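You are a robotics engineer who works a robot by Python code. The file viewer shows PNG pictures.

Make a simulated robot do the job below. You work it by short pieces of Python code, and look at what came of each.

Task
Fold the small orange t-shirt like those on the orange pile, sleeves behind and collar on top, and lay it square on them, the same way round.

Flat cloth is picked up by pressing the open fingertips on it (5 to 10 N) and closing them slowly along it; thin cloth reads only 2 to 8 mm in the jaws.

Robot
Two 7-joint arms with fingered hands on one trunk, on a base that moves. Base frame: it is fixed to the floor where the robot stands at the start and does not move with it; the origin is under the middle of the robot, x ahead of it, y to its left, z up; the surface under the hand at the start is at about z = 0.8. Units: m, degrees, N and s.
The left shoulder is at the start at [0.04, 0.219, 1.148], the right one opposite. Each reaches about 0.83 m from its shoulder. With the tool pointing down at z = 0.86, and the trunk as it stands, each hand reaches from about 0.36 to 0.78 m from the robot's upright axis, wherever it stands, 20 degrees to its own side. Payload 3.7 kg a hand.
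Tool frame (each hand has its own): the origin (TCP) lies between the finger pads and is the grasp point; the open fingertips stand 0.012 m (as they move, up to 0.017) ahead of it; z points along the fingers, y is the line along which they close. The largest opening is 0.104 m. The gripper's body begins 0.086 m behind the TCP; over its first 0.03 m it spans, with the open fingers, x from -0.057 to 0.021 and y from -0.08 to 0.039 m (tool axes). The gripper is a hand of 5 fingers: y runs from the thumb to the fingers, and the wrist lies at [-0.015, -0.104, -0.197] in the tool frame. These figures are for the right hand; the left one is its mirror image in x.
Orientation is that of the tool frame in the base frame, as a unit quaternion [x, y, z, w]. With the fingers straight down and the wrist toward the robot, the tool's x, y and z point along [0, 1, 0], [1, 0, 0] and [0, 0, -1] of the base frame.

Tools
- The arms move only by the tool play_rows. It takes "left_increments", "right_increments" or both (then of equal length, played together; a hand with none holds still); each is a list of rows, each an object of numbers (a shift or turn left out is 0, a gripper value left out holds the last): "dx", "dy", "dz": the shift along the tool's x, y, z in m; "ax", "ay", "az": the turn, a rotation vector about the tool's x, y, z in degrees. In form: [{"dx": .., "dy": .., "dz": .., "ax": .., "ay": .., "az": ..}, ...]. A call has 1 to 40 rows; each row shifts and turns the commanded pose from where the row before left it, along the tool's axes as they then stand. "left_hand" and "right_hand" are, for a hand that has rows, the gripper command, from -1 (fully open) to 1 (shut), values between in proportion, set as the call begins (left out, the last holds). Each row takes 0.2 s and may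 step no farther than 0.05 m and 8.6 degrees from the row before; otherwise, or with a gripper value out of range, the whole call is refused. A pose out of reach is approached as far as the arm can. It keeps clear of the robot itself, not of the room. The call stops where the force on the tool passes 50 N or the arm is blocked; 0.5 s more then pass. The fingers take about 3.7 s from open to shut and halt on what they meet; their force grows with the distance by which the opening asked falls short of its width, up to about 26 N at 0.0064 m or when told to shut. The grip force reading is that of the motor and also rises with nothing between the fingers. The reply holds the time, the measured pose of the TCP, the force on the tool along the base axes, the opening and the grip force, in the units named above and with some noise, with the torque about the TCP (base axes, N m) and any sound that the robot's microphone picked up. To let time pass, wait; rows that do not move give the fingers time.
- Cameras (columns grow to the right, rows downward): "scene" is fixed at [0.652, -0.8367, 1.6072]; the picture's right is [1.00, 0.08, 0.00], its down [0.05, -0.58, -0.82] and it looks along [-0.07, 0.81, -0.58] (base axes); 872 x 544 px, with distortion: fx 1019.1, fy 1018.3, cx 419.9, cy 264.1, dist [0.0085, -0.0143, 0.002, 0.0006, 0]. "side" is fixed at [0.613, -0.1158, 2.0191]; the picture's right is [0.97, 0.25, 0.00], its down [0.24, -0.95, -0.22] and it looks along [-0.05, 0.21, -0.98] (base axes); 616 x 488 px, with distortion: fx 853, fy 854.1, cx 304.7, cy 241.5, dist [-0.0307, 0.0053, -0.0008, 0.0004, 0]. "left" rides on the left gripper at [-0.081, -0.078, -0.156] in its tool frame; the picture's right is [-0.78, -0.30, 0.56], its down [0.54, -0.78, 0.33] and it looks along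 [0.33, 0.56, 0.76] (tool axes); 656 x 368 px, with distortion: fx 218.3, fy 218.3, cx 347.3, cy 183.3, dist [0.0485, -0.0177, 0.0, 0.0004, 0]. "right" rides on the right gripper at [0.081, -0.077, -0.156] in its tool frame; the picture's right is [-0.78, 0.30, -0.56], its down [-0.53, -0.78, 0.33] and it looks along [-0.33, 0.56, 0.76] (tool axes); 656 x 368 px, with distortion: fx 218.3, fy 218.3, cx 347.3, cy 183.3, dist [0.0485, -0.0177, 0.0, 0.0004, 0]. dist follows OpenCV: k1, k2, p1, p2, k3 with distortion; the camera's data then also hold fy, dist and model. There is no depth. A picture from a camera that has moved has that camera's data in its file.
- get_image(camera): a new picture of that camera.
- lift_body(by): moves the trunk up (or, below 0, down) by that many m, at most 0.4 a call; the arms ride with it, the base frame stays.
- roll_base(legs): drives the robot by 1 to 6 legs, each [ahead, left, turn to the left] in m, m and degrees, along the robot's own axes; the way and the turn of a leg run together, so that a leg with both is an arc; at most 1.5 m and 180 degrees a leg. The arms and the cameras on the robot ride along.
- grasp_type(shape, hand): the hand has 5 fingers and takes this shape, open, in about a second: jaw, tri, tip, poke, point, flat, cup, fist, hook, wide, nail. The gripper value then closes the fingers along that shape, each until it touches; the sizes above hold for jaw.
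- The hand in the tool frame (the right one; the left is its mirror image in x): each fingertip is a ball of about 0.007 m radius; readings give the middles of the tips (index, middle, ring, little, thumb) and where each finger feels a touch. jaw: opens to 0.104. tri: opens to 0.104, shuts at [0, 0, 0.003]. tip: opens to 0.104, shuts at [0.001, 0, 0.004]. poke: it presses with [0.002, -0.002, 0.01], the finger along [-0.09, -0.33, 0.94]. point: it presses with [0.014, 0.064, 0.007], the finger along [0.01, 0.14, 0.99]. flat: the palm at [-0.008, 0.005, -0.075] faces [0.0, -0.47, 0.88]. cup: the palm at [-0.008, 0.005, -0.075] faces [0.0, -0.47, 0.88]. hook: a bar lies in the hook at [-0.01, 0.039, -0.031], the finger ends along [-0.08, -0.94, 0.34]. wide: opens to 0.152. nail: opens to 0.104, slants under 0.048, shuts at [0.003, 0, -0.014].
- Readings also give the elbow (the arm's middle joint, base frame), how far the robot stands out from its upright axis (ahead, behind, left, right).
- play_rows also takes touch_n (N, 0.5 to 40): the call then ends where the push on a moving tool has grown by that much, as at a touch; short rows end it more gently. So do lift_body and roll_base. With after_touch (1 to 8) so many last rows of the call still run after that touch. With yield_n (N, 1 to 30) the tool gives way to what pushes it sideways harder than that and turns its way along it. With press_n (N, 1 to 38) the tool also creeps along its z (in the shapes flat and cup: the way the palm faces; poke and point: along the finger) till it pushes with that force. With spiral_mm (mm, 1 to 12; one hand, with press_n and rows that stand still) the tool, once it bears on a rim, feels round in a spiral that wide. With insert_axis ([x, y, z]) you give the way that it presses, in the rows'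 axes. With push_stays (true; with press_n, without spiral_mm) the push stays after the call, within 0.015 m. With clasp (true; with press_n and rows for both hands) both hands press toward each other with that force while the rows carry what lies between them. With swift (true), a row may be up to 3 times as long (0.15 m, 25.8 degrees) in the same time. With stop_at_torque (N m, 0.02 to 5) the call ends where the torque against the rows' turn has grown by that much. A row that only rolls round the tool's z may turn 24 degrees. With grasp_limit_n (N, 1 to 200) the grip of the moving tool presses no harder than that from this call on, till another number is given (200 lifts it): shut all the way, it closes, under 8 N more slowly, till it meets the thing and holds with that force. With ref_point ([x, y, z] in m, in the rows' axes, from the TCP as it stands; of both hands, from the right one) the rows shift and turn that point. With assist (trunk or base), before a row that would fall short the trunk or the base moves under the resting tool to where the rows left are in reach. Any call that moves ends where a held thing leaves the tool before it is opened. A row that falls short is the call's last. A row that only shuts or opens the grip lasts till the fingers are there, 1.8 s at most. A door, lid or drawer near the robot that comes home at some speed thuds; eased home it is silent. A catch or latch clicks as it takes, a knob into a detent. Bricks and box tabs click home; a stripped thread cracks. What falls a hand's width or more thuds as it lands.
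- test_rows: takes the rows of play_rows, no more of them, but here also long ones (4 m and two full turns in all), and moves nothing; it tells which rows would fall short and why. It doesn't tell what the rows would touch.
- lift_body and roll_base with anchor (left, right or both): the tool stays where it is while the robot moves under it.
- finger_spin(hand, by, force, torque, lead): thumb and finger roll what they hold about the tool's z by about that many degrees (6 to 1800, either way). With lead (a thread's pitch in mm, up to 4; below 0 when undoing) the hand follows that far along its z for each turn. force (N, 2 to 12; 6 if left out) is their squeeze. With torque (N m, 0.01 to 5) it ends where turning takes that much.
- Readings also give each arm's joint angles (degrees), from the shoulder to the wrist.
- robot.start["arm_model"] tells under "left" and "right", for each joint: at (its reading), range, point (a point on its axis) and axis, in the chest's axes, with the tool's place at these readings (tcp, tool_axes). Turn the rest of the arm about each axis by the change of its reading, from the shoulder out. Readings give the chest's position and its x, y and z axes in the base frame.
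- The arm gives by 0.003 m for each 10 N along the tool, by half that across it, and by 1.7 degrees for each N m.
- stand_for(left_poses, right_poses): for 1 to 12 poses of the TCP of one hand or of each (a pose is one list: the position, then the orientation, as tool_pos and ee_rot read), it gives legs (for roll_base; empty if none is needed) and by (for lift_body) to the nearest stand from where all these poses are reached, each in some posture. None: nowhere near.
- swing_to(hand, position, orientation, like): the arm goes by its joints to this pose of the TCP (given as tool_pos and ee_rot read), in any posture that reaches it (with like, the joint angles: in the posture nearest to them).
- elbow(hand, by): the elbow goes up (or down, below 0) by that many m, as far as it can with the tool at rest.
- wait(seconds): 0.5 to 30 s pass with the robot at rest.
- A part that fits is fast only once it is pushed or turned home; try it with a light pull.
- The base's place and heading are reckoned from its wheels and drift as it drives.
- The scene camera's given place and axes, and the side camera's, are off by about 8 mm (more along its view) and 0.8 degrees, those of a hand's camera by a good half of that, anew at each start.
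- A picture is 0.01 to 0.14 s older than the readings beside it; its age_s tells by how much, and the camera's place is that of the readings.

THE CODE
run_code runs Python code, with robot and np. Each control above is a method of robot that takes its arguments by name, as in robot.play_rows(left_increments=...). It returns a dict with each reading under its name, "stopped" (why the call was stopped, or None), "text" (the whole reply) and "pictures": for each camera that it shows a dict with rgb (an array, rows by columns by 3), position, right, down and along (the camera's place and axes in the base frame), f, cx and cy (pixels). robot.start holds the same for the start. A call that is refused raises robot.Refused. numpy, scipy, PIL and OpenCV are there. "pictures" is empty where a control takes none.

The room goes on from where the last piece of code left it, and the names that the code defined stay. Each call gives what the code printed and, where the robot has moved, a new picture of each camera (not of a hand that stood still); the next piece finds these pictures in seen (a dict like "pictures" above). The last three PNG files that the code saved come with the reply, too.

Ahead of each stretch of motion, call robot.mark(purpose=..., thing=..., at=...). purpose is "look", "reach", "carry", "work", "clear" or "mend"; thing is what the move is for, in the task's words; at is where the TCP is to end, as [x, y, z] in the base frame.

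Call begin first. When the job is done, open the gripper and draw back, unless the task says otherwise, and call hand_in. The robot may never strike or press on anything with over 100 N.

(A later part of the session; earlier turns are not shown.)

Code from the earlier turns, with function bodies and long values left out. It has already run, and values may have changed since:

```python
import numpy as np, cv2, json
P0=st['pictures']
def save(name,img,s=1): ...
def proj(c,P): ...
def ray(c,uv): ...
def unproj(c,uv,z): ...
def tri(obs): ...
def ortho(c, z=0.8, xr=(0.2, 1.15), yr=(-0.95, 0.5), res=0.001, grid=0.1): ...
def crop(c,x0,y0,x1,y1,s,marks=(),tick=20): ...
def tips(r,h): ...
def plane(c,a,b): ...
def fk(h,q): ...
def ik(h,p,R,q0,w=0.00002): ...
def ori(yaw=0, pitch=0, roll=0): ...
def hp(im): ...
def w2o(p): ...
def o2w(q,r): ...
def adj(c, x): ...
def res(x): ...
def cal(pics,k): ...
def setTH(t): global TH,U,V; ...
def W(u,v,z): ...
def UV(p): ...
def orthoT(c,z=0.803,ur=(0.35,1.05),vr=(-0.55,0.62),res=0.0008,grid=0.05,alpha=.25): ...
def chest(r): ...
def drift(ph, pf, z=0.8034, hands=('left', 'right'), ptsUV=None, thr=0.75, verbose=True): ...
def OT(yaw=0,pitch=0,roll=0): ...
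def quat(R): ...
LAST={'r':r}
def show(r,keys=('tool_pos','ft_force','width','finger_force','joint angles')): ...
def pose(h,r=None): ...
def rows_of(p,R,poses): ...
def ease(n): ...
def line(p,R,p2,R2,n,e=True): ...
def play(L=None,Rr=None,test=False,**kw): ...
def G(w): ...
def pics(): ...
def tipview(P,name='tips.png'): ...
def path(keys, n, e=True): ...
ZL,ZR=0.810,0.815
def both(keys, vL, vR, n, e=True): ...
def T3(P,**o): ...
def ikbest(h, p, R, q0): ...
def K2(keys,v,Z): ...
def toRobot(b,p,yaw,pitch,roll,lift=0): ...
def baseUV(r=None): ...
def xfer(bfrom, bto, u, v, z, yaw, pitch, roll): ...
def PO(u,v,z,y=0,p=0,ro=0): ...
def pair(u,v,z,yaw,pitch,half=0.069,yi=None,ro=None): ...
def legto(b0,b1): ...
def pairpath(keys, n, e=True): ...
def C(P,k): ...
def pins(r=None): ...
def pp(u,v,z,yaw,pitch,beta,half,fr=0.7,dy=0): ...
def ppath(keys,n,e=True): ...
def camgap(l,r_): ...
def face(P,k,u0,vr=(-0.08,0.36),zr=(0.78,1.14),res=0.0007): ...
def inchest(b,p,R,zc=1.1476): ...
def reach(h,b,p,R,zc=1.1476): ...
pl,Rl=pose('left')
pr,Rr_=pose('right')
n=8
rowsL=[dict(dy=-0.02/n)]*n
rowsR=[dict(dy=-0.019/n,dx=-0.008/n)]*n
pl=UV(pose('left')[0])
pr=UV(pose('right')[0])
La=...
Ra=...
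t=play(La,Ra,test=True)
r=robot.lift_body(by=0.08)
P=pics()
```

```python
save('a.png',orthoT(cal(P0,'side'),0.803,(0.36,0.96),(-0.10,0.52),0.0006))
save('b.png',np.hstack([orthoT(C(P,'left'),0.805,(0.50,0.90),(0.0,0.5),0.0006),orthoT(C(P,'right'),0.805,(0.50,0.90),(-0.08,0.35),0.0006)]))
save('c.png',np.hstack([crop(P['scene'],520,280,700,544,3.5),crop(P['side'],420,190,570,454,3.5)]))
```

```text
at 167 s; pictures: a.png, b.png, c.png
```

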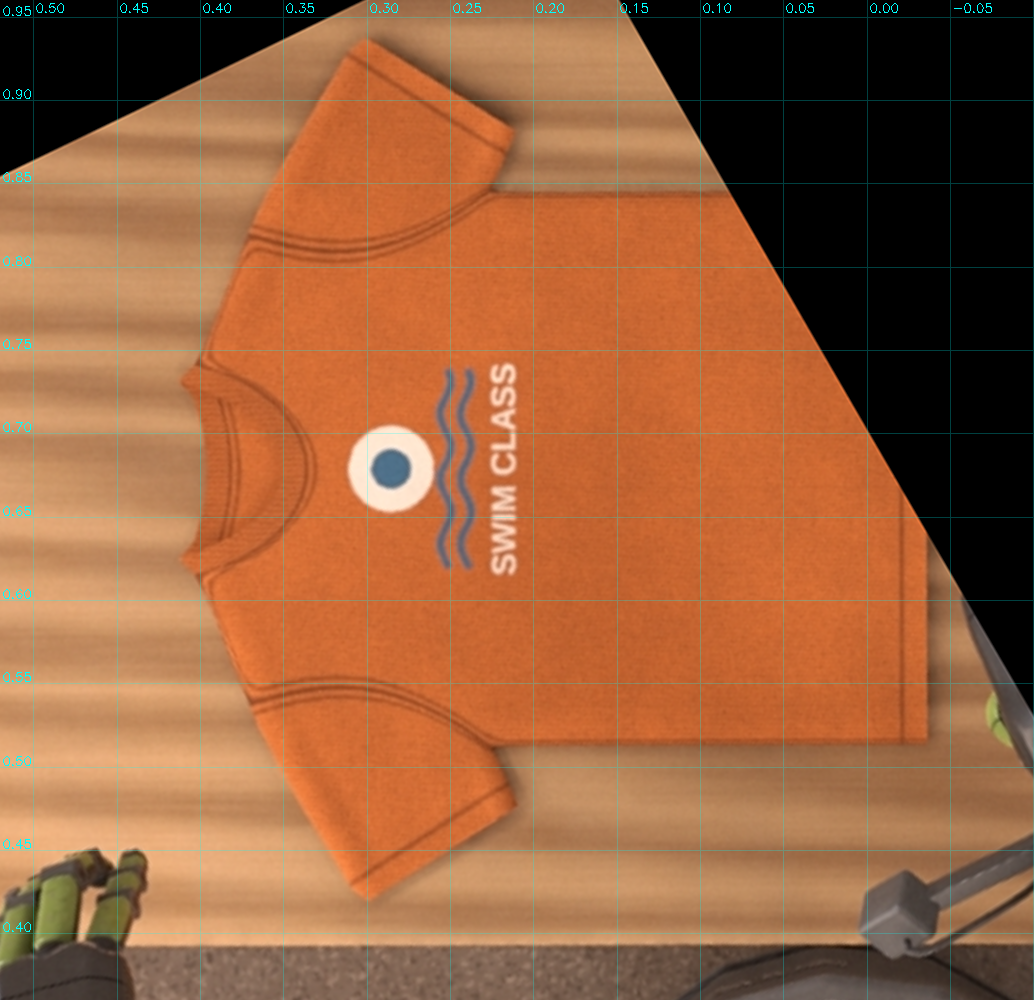

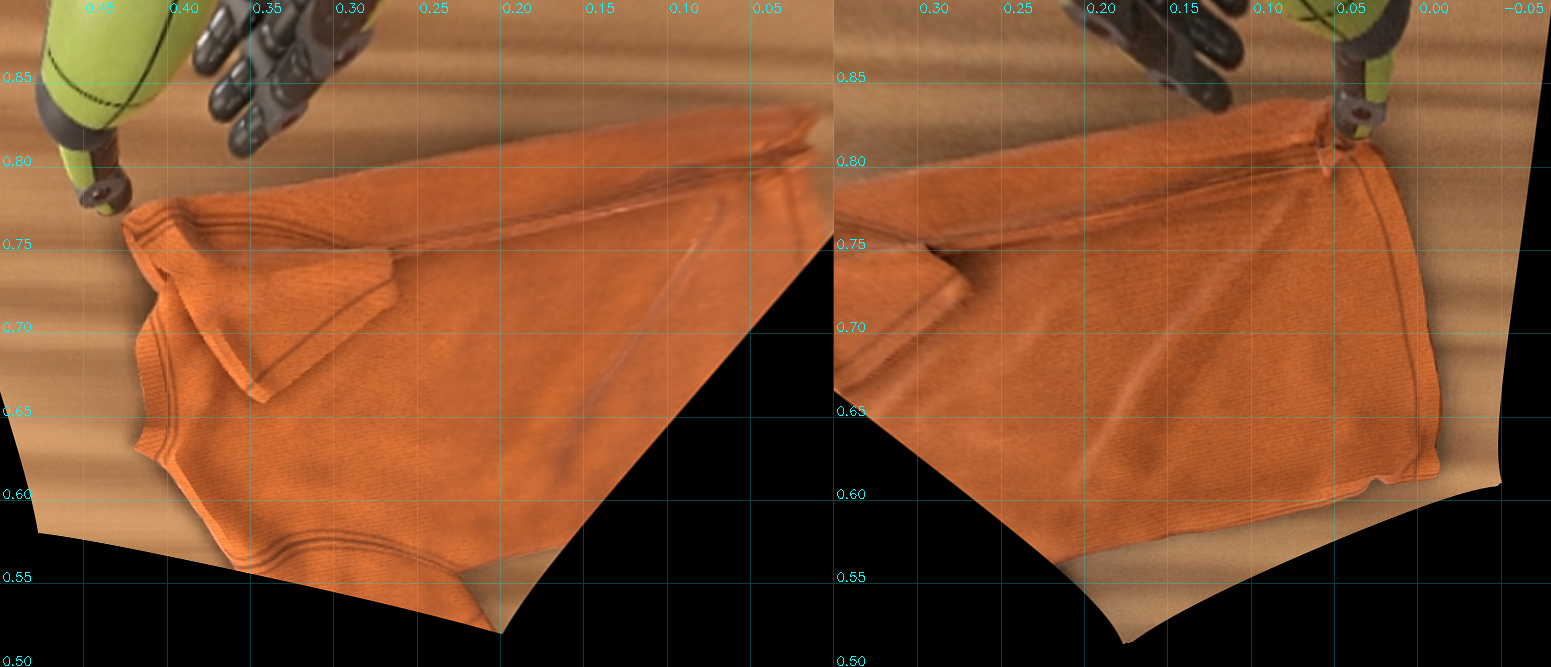

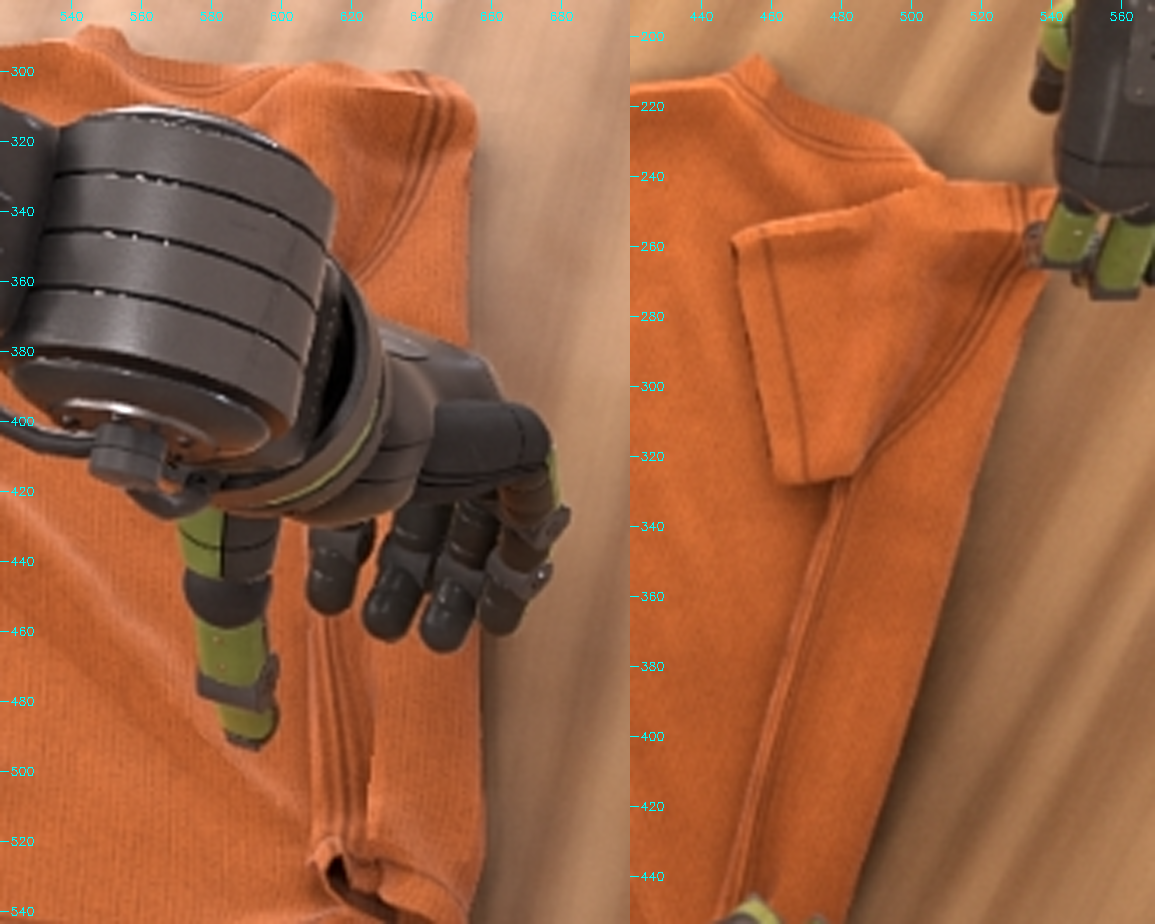

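```python
robot.mark(purpose='reach',thing='small orange t-shirt: open sleeve and near hem corner',at=W(0.505,0.302,0.81).tolist())
pl=UV(pose('left')[0]);pr=UV(pose('right')[0])
La=path([(0,*pl,-62,0,0),(0.55,0.59,0.345,0.885,-15,0,0),(1,0.505,0.302,0.835,14,0,0)],16)
Ra=path([(0,*pr,72,0,-5),(0.55,0.68,0.025,0.885,36,0,0),(1,0.631,0.0145,0.84,14,0,0)],16)
t=play(La,Ra,test=True)
if 'every row is in reach' in t['text']:
    r=play(La,Ra,left_hand=G(0.042),right_hand=G(0.032))
    P=pics()
    def tipsUV(h):
        p,R=pose(h);return UV(np.array([p+R@np.array(t) for t in LAST['r'][h+'_fingertips']]))
    def orthoM(k,z,ur,vr,res,hands=('left','right'),pts=()):
        im=orthoT(C(P,k),z,ur,vr,res)
        for h in hands:
            for t in tipsUV(h): cv2.circle(im,(int((vr[1]-t[1])/res),int((ur[1]-t[0])/res)),int(0.007/res),(0,0,255),1)
        for t in pts: cv2.drawMarker(im,(int((vr[1]-t[1])/res),int((ur[1]-t[0])/res)),(255,0,255),cv2.MARKER_CROSS,12,1)
        return im
    save('a.png',np.hstack([orthoM('left',0.805,(0.42,0.72),(0.15,0.42),0.0004),orthoM('right',0.805,(0.55,0.85),(-0.06,0.2),0.0004)]))
    save('b.png',orthoM('side',0.805,(0.40,0.90),(-0.05,0.52),0.0006))
```

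```text
every row is in reach
left fingertips at the last pose, as now bent (base frame): [[0.594, 0.15, 0.831], [0.594, 0.167, 0.831], [0.595, 0.184, 0.835], [0.597, 0.198, 0.847], [0.537, 0.158, 0.832]]
right fingertips at the last pose, as now bent (base frame): [[0.637, -0.148, 0.837], [0.636, -0.165, 0.837], [0.637, -0.182, 0.84], [0.637, -0.197, 0.853], [0.582, -0.153, 0.838]]
t 171.8 stopped None
left uvz [0.5041 0.3032 0.8346] ypr [13.9  0.4 -0.1] F [0.  0.  0.4] w 0.0424 gf 0.0 q [58, 50, -85, 129, 24, -90, 94]
right uvz [0.6285 0.0148 0.8408] ypr [13.9  0.4  0.2] F [0.1 0.3 0.3] w 0.0325 gf 0.1 q [64, 38, -80, 101, 39, -63, 55]
at 172 s; pictures: scene, right, left, side, a.png, b.png
```

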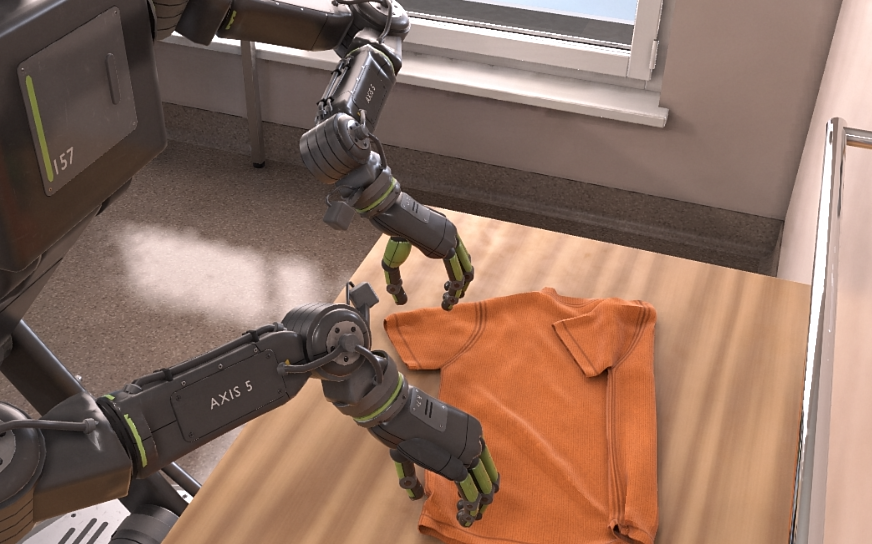

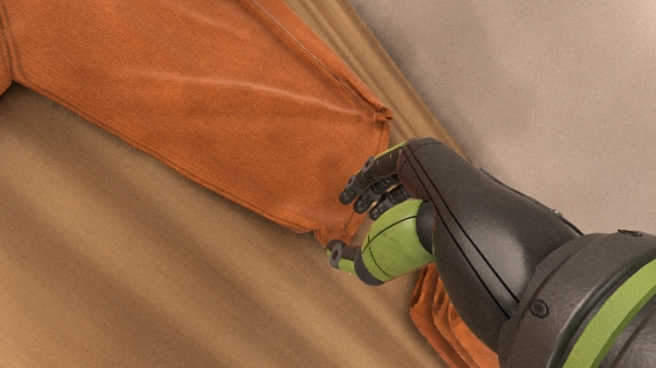

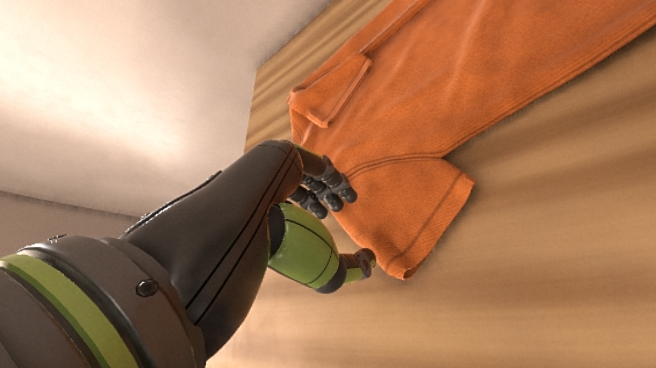

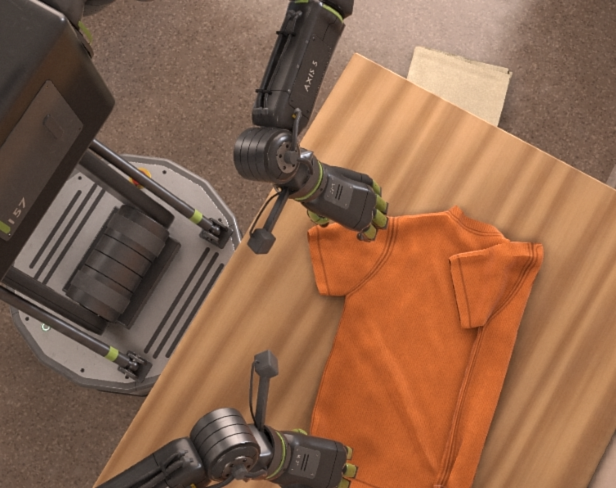

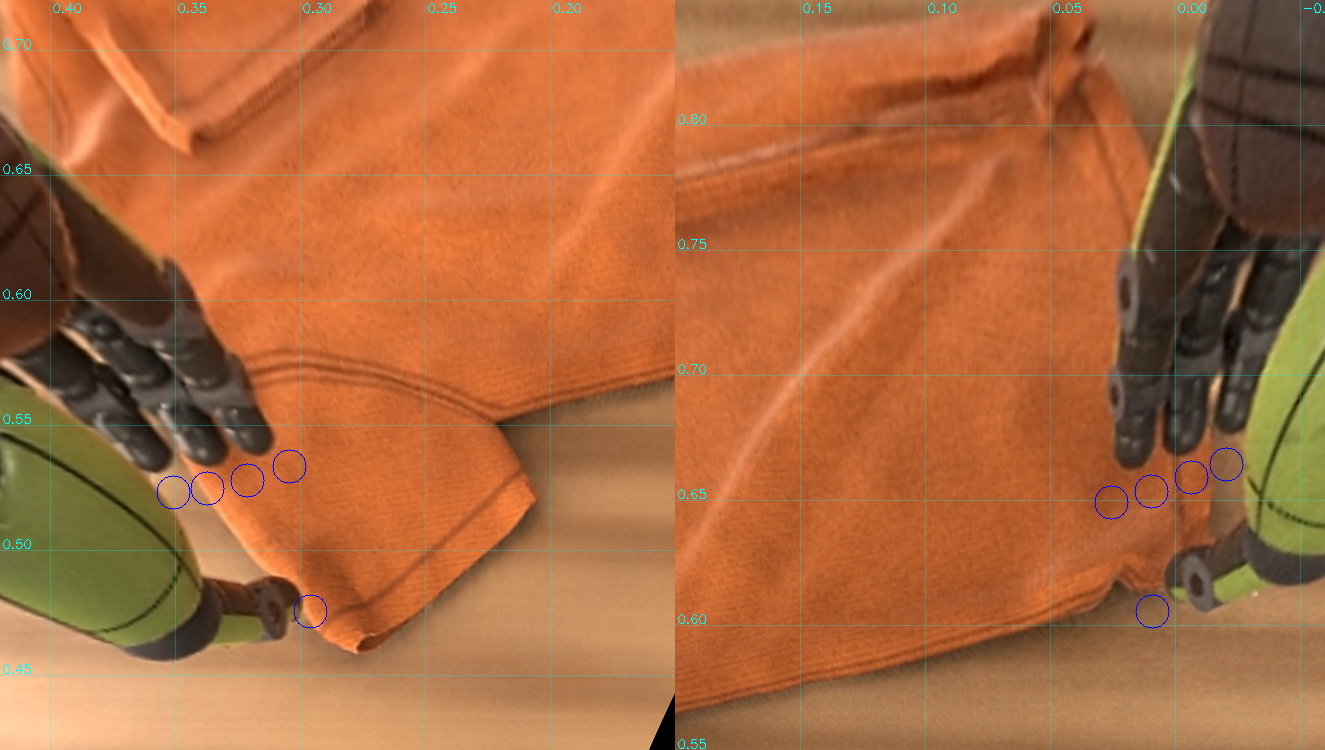

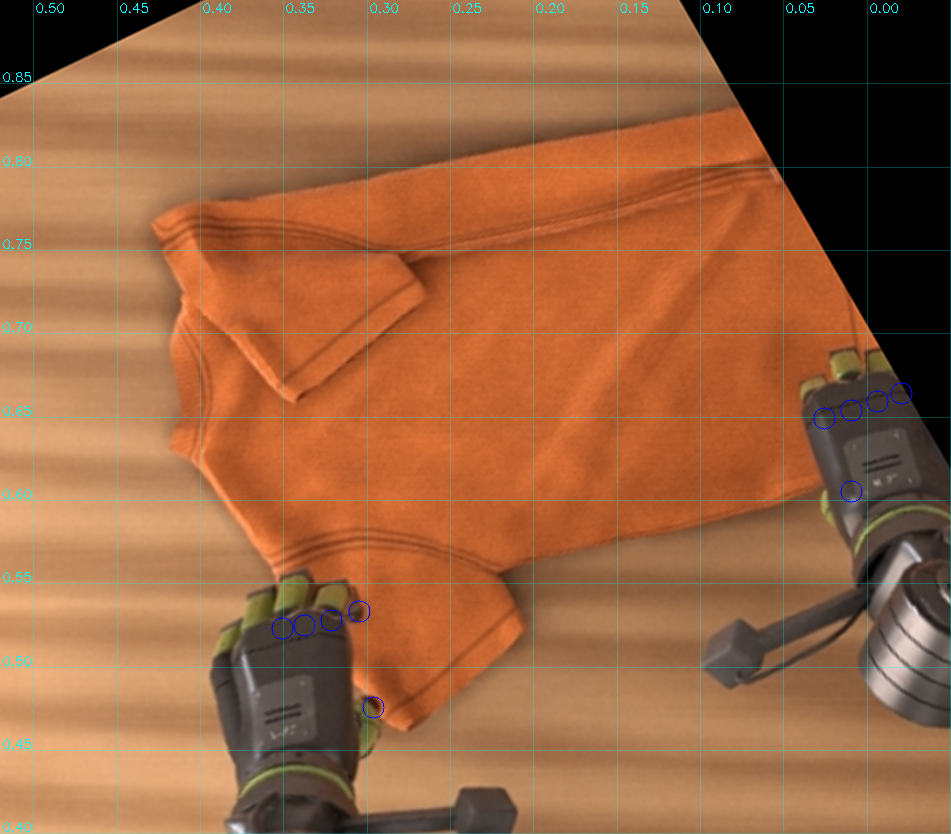

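```python
r=play(line(*pose('left'),W(0.502,0.294,ZL+0.007),OT(14),3),line(*pose('right'),W(0.632,0.0135,ZR+0.007),OT(14),3))
r=robot.play_rows(left_increments=[{}]*5,right_increments=[{}]*5,press_n=7);show(r)
r=robot.play_rows(left_increments=[{}]*8,right_increments=[{}]*8,press_n=7,left_hand=1,right_hand=1);show(r)
P=pics();tipview(P,'b.png')
```

```text
t 172.8 stopped None
left uvz [0.5011 0.2937 0.8174] ypr [13.8 -0.2  0.3] F [0.2 0.1 0. ] w 0.0424 gf 0.1 q [56, 47, -86, 127, 22, -90, 95]
right uvz [0.6314 0.0146 0.822 ] ypr [13.9 -0.2  0.2] F [0.  0.2 0.3] w 0.0325 gf 0.0 q [63, 37, -80, 98, 38, -61, 54]
t 174.3 stopped None
left uvz [0.5018 0.2934 0.8109] ypr [13.9  0.1  0.2] F [-0.4  0.6  7.9] w 0.0415 gf 0.0 q [55, 47, -87, 126, 21, -90, 95]
right uvz [0.633  0.0145 0.8154] ypr [13.9  0.3  0.2] F [-0.1  0.4  6.1] w 0.0326 gf 0.0 q [62, 37, -80, 97, 37, -60, 54]
t 178.3 stopped None
left uvz [0.5012 0.2935 0.8117] ypr [13.8 -0.1  0.1] F [-1.2  0.1  7. ] w 0.0 gf 25.9 q [55, 47, -86, 126, 21, -90, 95]
right uvz [0.6328 0.0147 0.8159] ypr [13.9  0.2  0.2] F [0.5 0.2 6.9] w 0.0 gf 25.8 q [62, 37, -80, 97, 38, -60, 54]
at 178 s; pictures: scene, right, left, side, b.png
```

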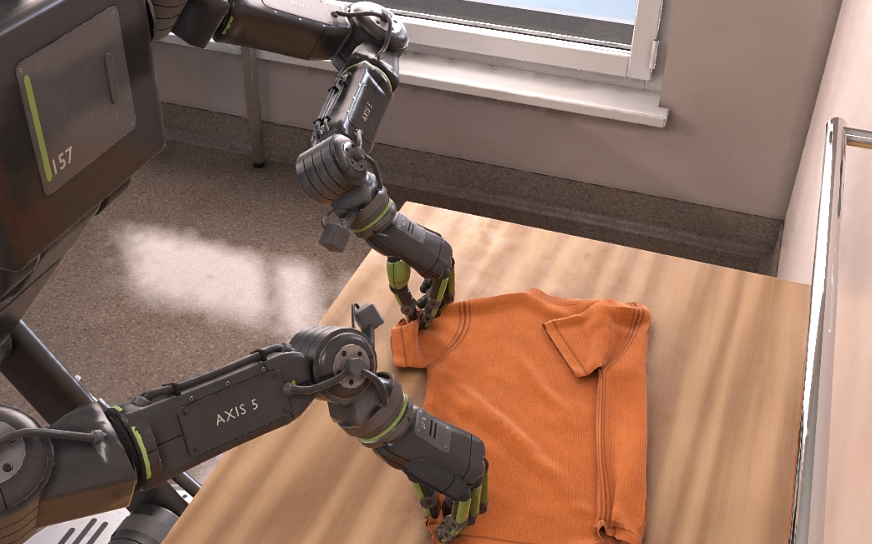

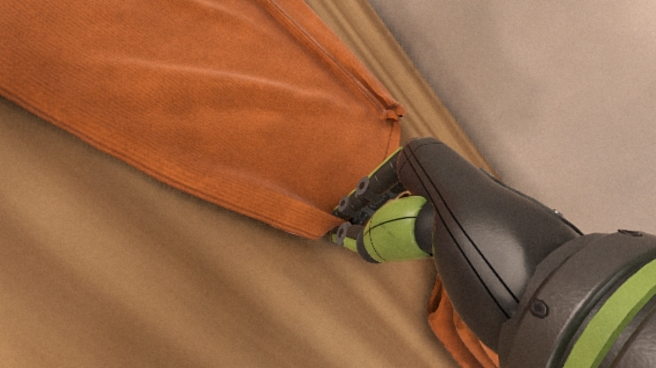

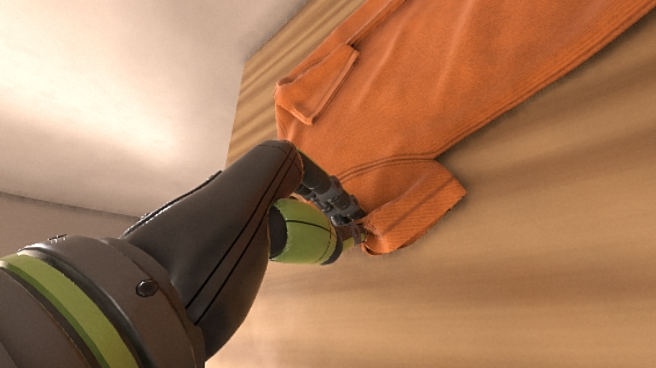

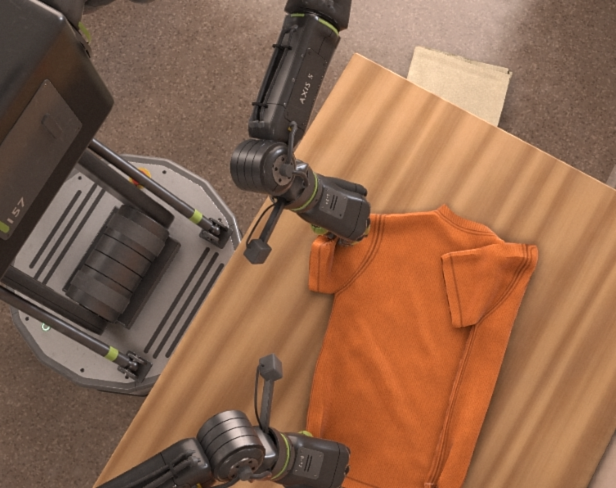

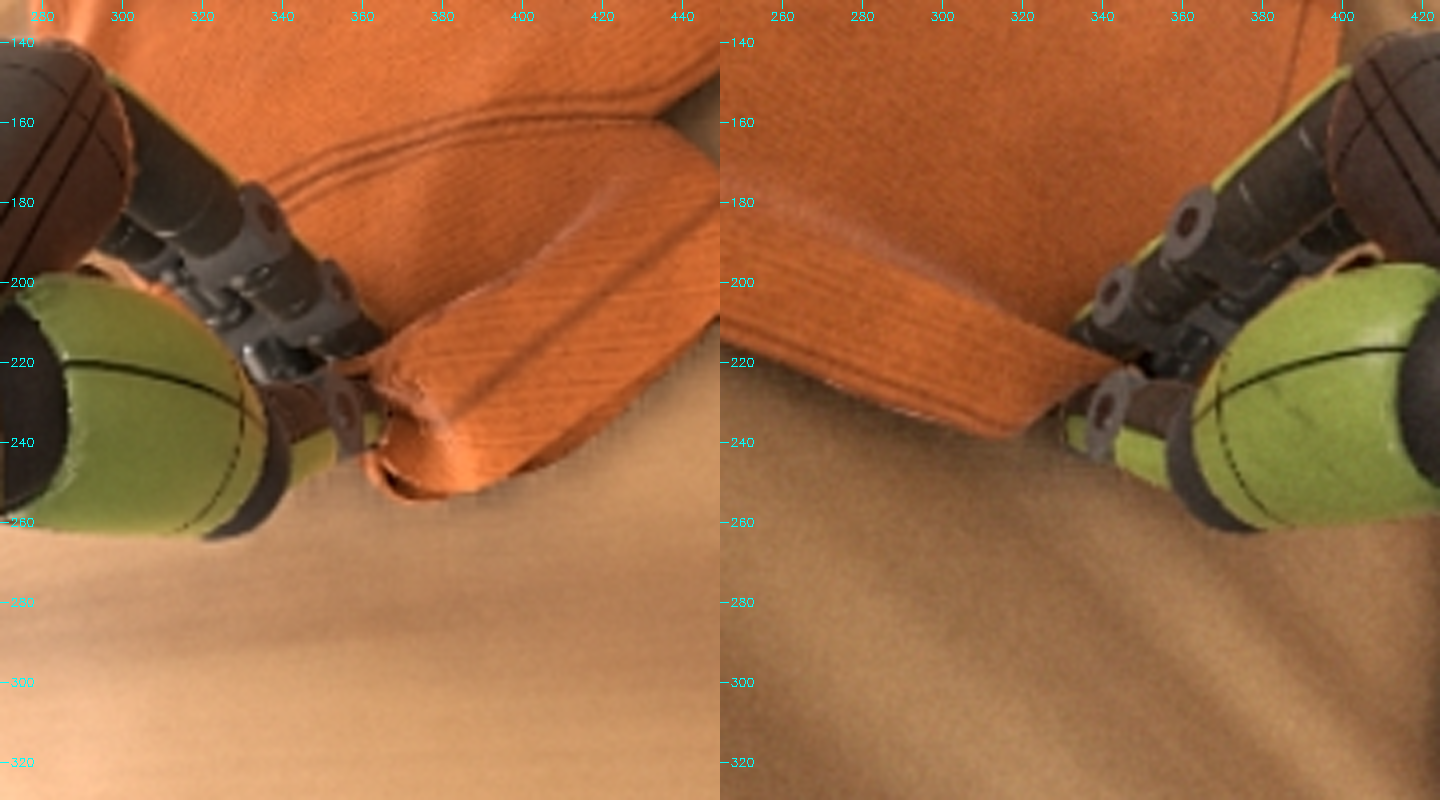

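```python
save('a.png',orthoM('side',0.806,(0.40,0.90),(-0.05,0.52),0.0006))
save('b.png',orthoM('right',0.806,(0.52,0.88),(-0.06,0.3),0.0005))
```

```text
at 178 s; pictures: a.png, b.png
```

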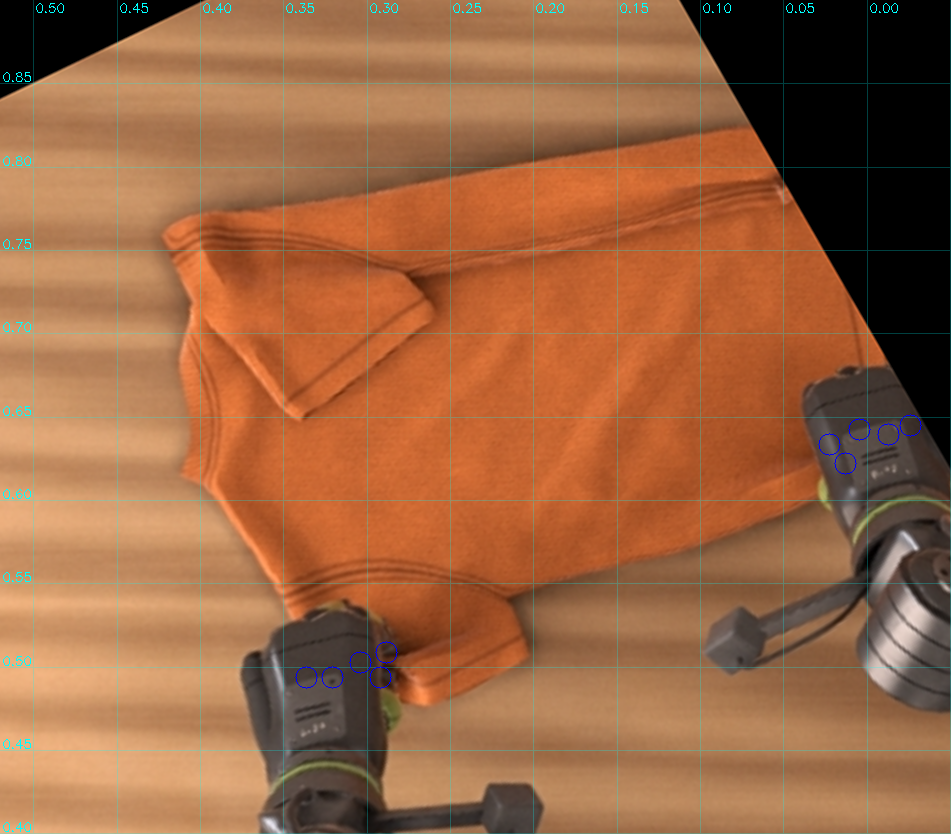

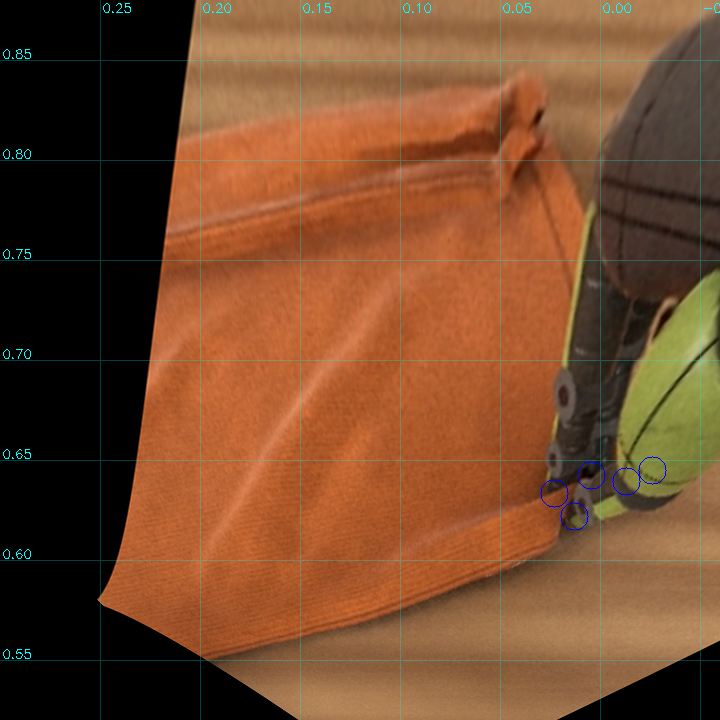

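```python
robot.mark(purpose='work',thing='small orange t-shirt: fold the second side and sleeve onto the back',at=W(0.668,0.333,0.83).tolist())
n2=np.array([0.973,0.232]);l0=UV(pose('left')[0]);r0=UV(pose('right')[0])
def arc(p0,keys,yaw,n): return path([(s,*(p0[:2]+d*n2),p0[2]+h,yaw,pt,0) for s,d,h,pt in keys],n)
La=arc(l0,[(0,0,0,0),(0.2,0.022,0.04,-3),(0.5,0.085,0.075,-12),(0.8,0.14,0.058,-20),(1,0.162,0.038,-24)],14,16)
Ra=arc(r0,[(0,0,0,0),(0.2,0.003,0.016,-3),(0.5,0.022,0.035,-12),(0.8,0.045,0.032,-20),(1,0.055,0.022,-24)],14,16)
t=play(La,Ra,test=True)
if 'every row is in reach' in t['text']:
    r=play(La,Ra)
    P=pics()
    save('a.png',orthoM('side',0.808,(0.45,0.90),(-0.05,0.52),0.0006))
    tipview(P,'b.png')
```

```text
every row is in reach
left fingertips at the last pose, as now bent (base frame): [[0.727, 0.136, 0.84], [0.726, 0.154, 0.841], [0.724, 0.172, 0.847], [0.731, 0.186, 0.857], [0.715, 0.144, 0.846]]
right fingertips at the last pose, as now bent (base frame): [[0.669, -0.15, 0.828], [0.671, -0.169, 0.827], [0.667, -0.185, 0.833], [0.673, -0.2, 0.843], [0.656, -0.157, 0.834]]
t 182.6 stopped None
left uvz [0.6582 0.3312 0.8468] ypr [ 14.  -24.1  -0.2] F [-0.  -0.2  0.1] w 0.0 gf 25.8 q [70, 34, -74, 75, 62, -82, 53]
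right uvz [0.6858 0.0266 0.833 ] ypr [ 14.1 -24.3  -0.5] F [0.1 0.3 0.4] w 0.0 gf 26.2 q [73, 16, -78, 56, 66, -75, 25]
at 183 s; pictures: scene, right, left, side, a.png, b.png
```

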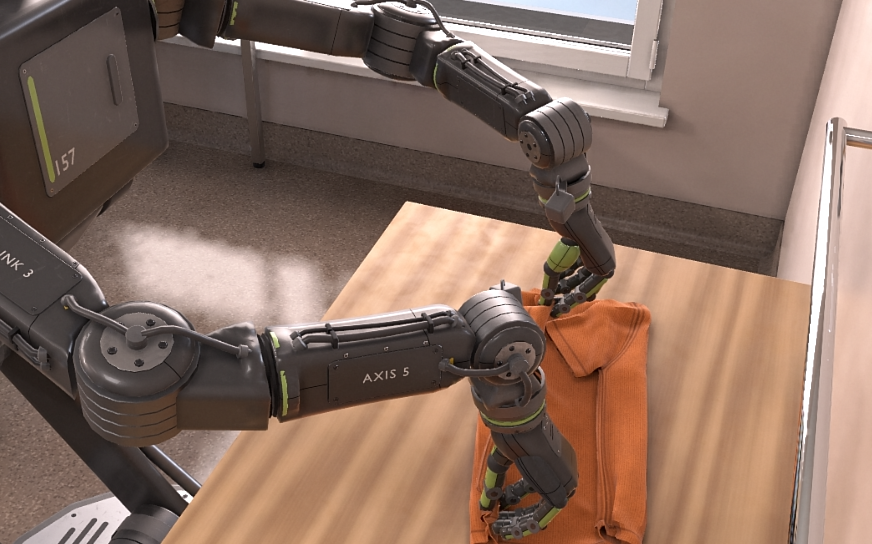

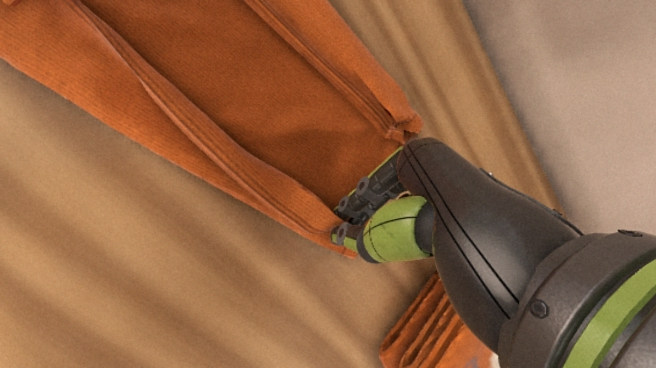

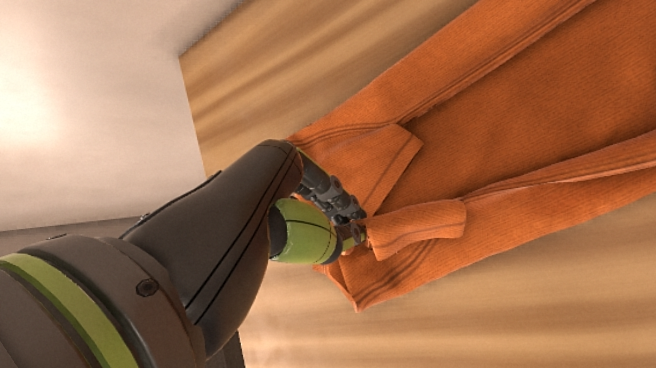

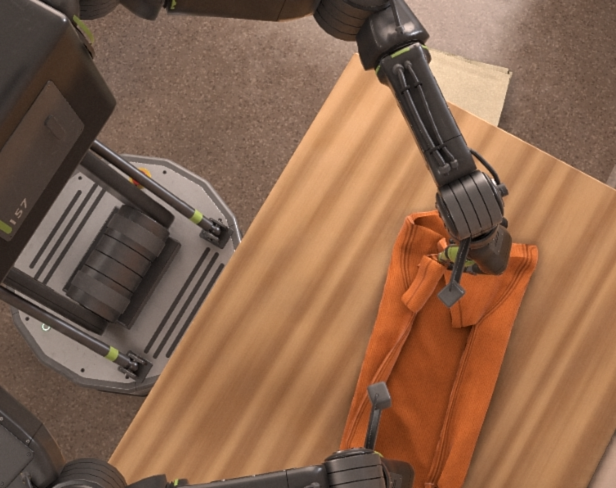

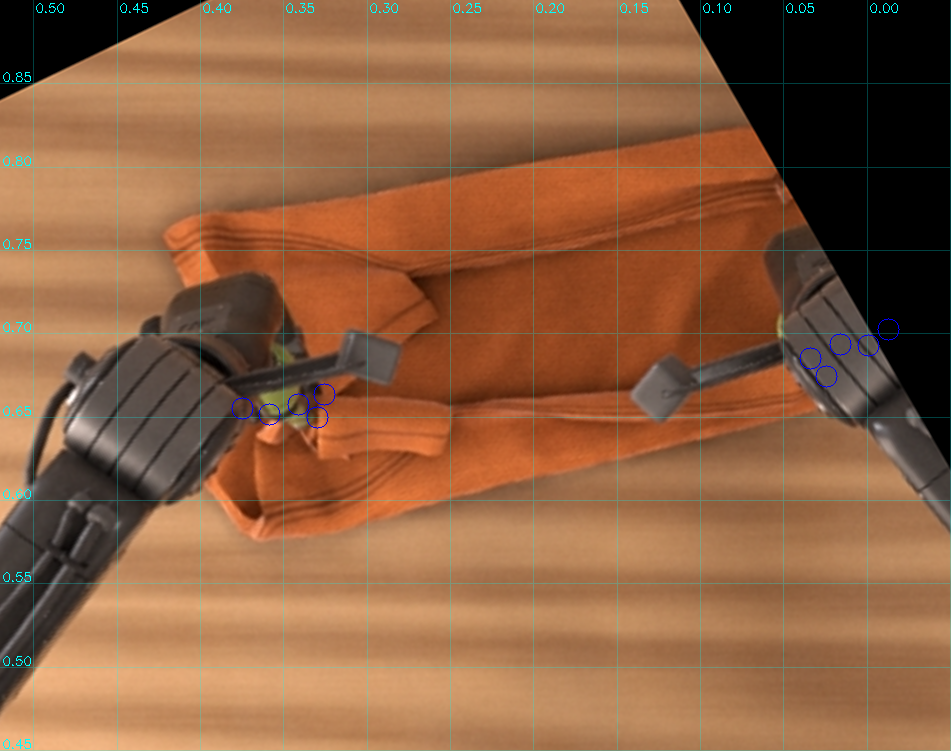

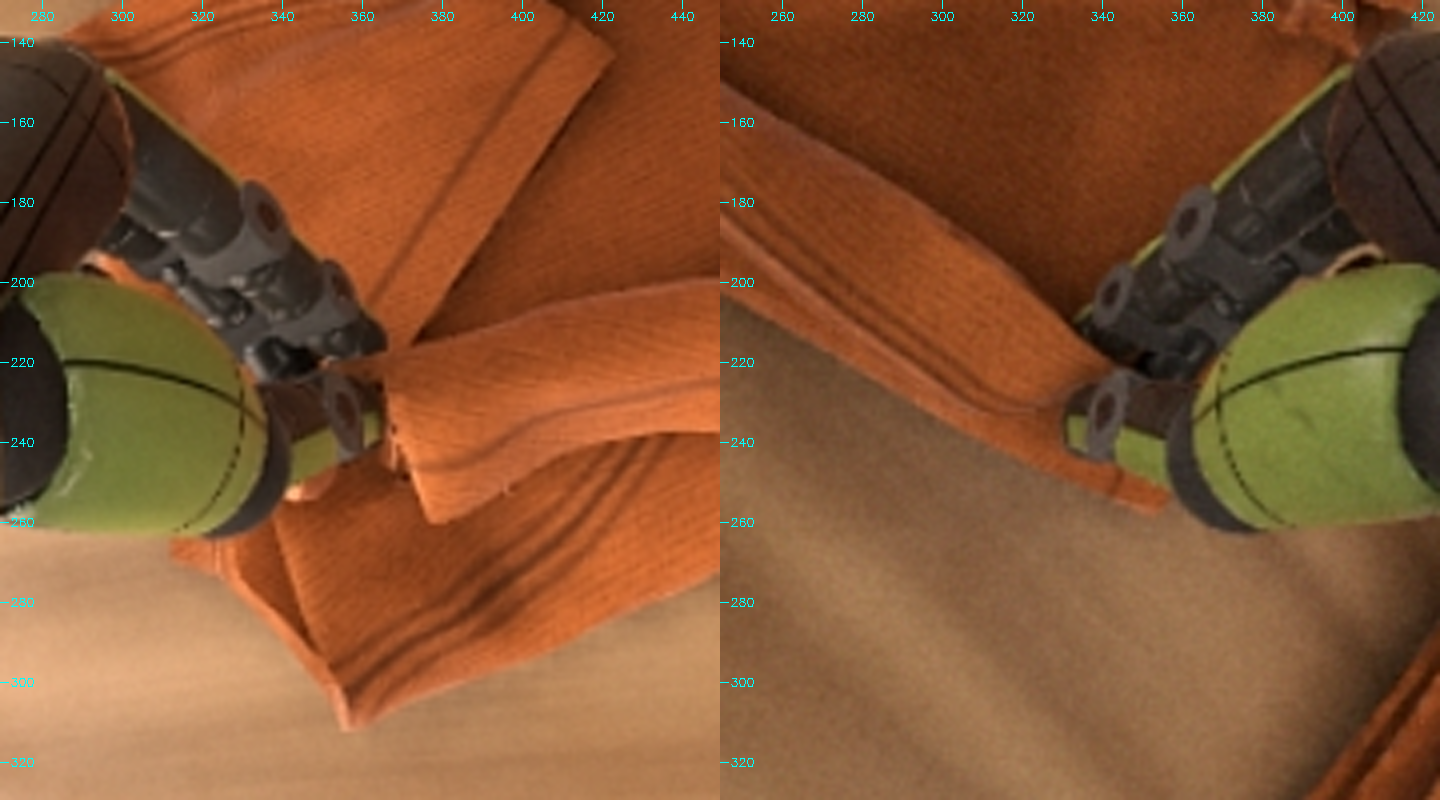

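```python
l1=UV(pose('left')[0]);r1=UV(pose('right')[0])
La=line(*pose('left'),W(*(l1[:2]+0.026*n2),ZL+0.016),OT(14,-24),5)
Ra=line(*pose('right'),W(*(r1[:2]+0.028*n2),ZR+0.008),OT(14,-24),5)
r=play(La,Ra)
P=pics()
save('a.png',orthoM('side',0.808,(0.50,0.90),(-0.05,0.52),0.0006))
tipview(P,'b.png')
```

```text
t 184.1 stopped None
left uvz [0.6838 0.3378 0.8261] ypr [ 14.2 -23.9   0.3] F [ 0.1 -0.5  0.2] w 0.0 gf 25.8 q [69, 30, -74, 64, 62, -78, 48]
right uvz [0.713  0.0333 0.8232] ypr [ 14.4 -24.    0.3] F [0.  0.6 0.5] w 0.0 gf 25.9 q [74, 8, -76, 40, 68, -72, 17]
at 184 s; pictures: scene, right, left, side, a.png, b.png
```

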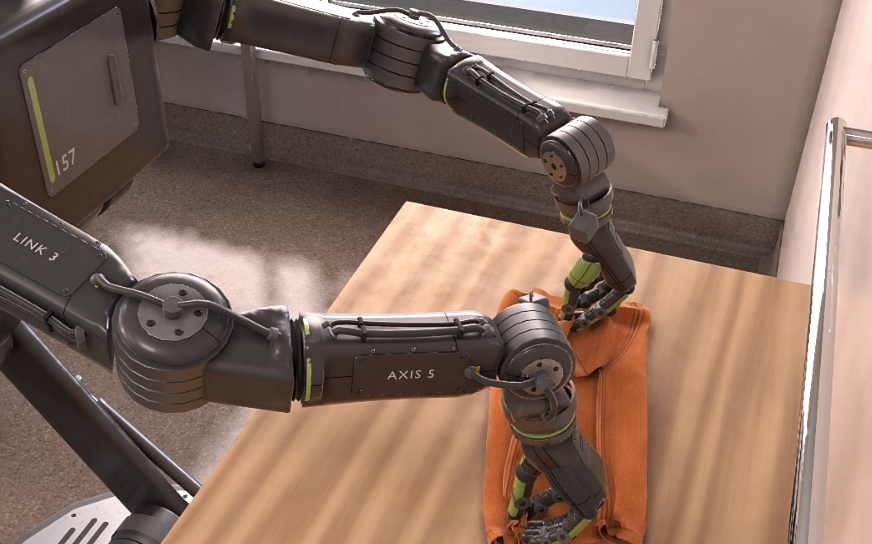

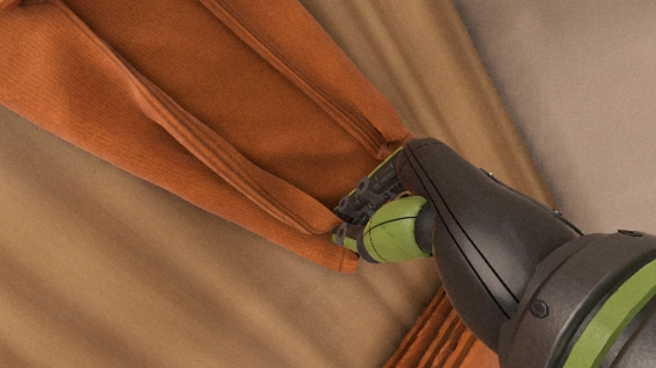

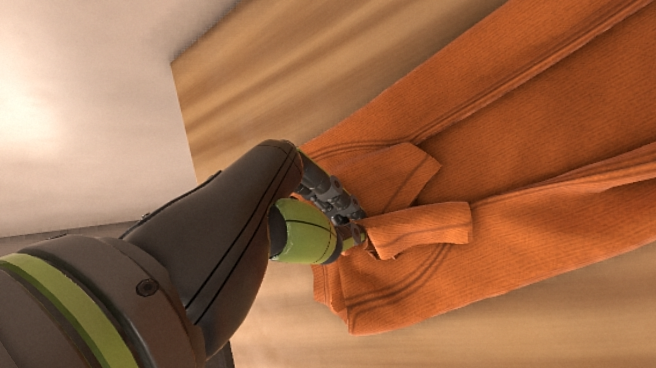

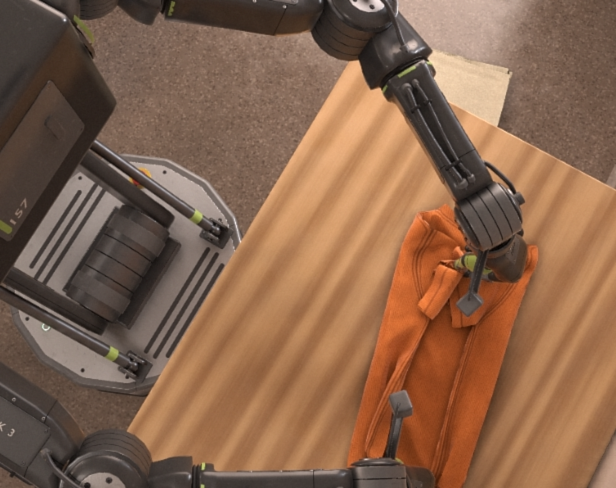

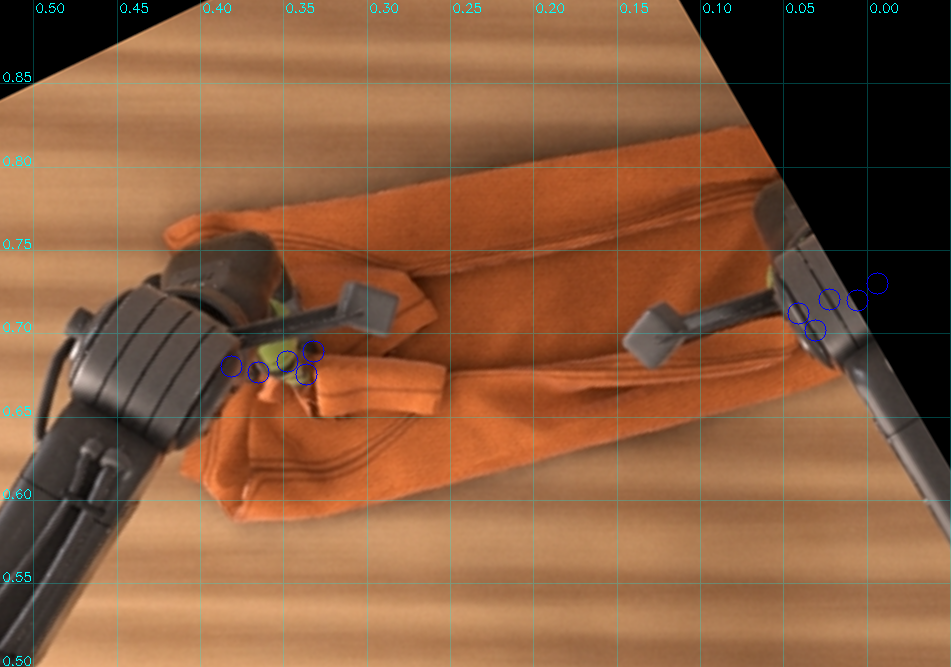

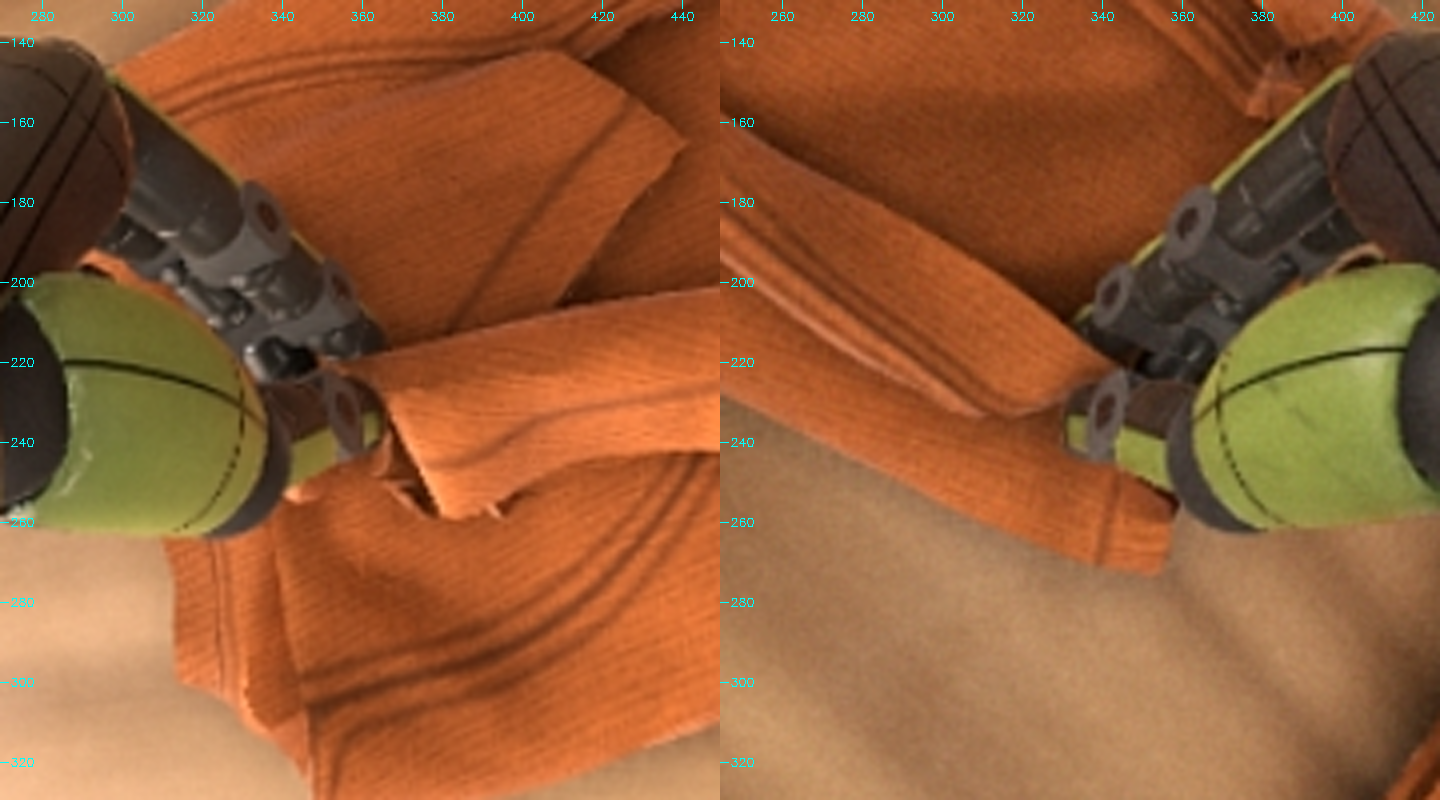

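```python
l1=UV(pose('left')[0]);r1=UV(pose('right')[0])
def rel(p0,keys,n): return path([(s,*(p0[:2]+d*n2),p0[2]+h,14,pt,0) for s,d,h,pt in keys],n,False)
La=rel(l1,[(0,0,0,-24),(0.4,0.006,0.005,-12),(0.7,0.028,0.010,4),(1,0.055,0.014,14)],12)
Ra=rel(r1,[(0,0,0,-24),(0.4,0.006,0.005,-12),(0.7,0.026,0.009,4),(1,0.05,0.012,14)],12)
r=play(La,Ra,left_hand=G(0.03),right_hand=G(0.03))
P=pics()
save('a.png',orthoM('side',0.808,(0.50,0.90),(-0.05,0.52),0.0006))
tipview(P,'b.png')
```

```text
t 187.2 stopped None
left uvz [0.7371 0.3504 0.8398] ypr [13.9 13.7 -0. ] F [-0.2 -0.1  0.3] w 0.0314 gf 0.0 q [63, 38, -78, 85, 20, -63, 76]
right uvz [0.761  0.0442 0.8351] ypr [13.9 13.8  0. ] F [0.2 0.3 0.4] w 0.0311 gf 0.0 q [64, 24, -78, 72, 31, -44, 50]
at 187 s; pictures: scene, right, left, side, a.png, b.png
```

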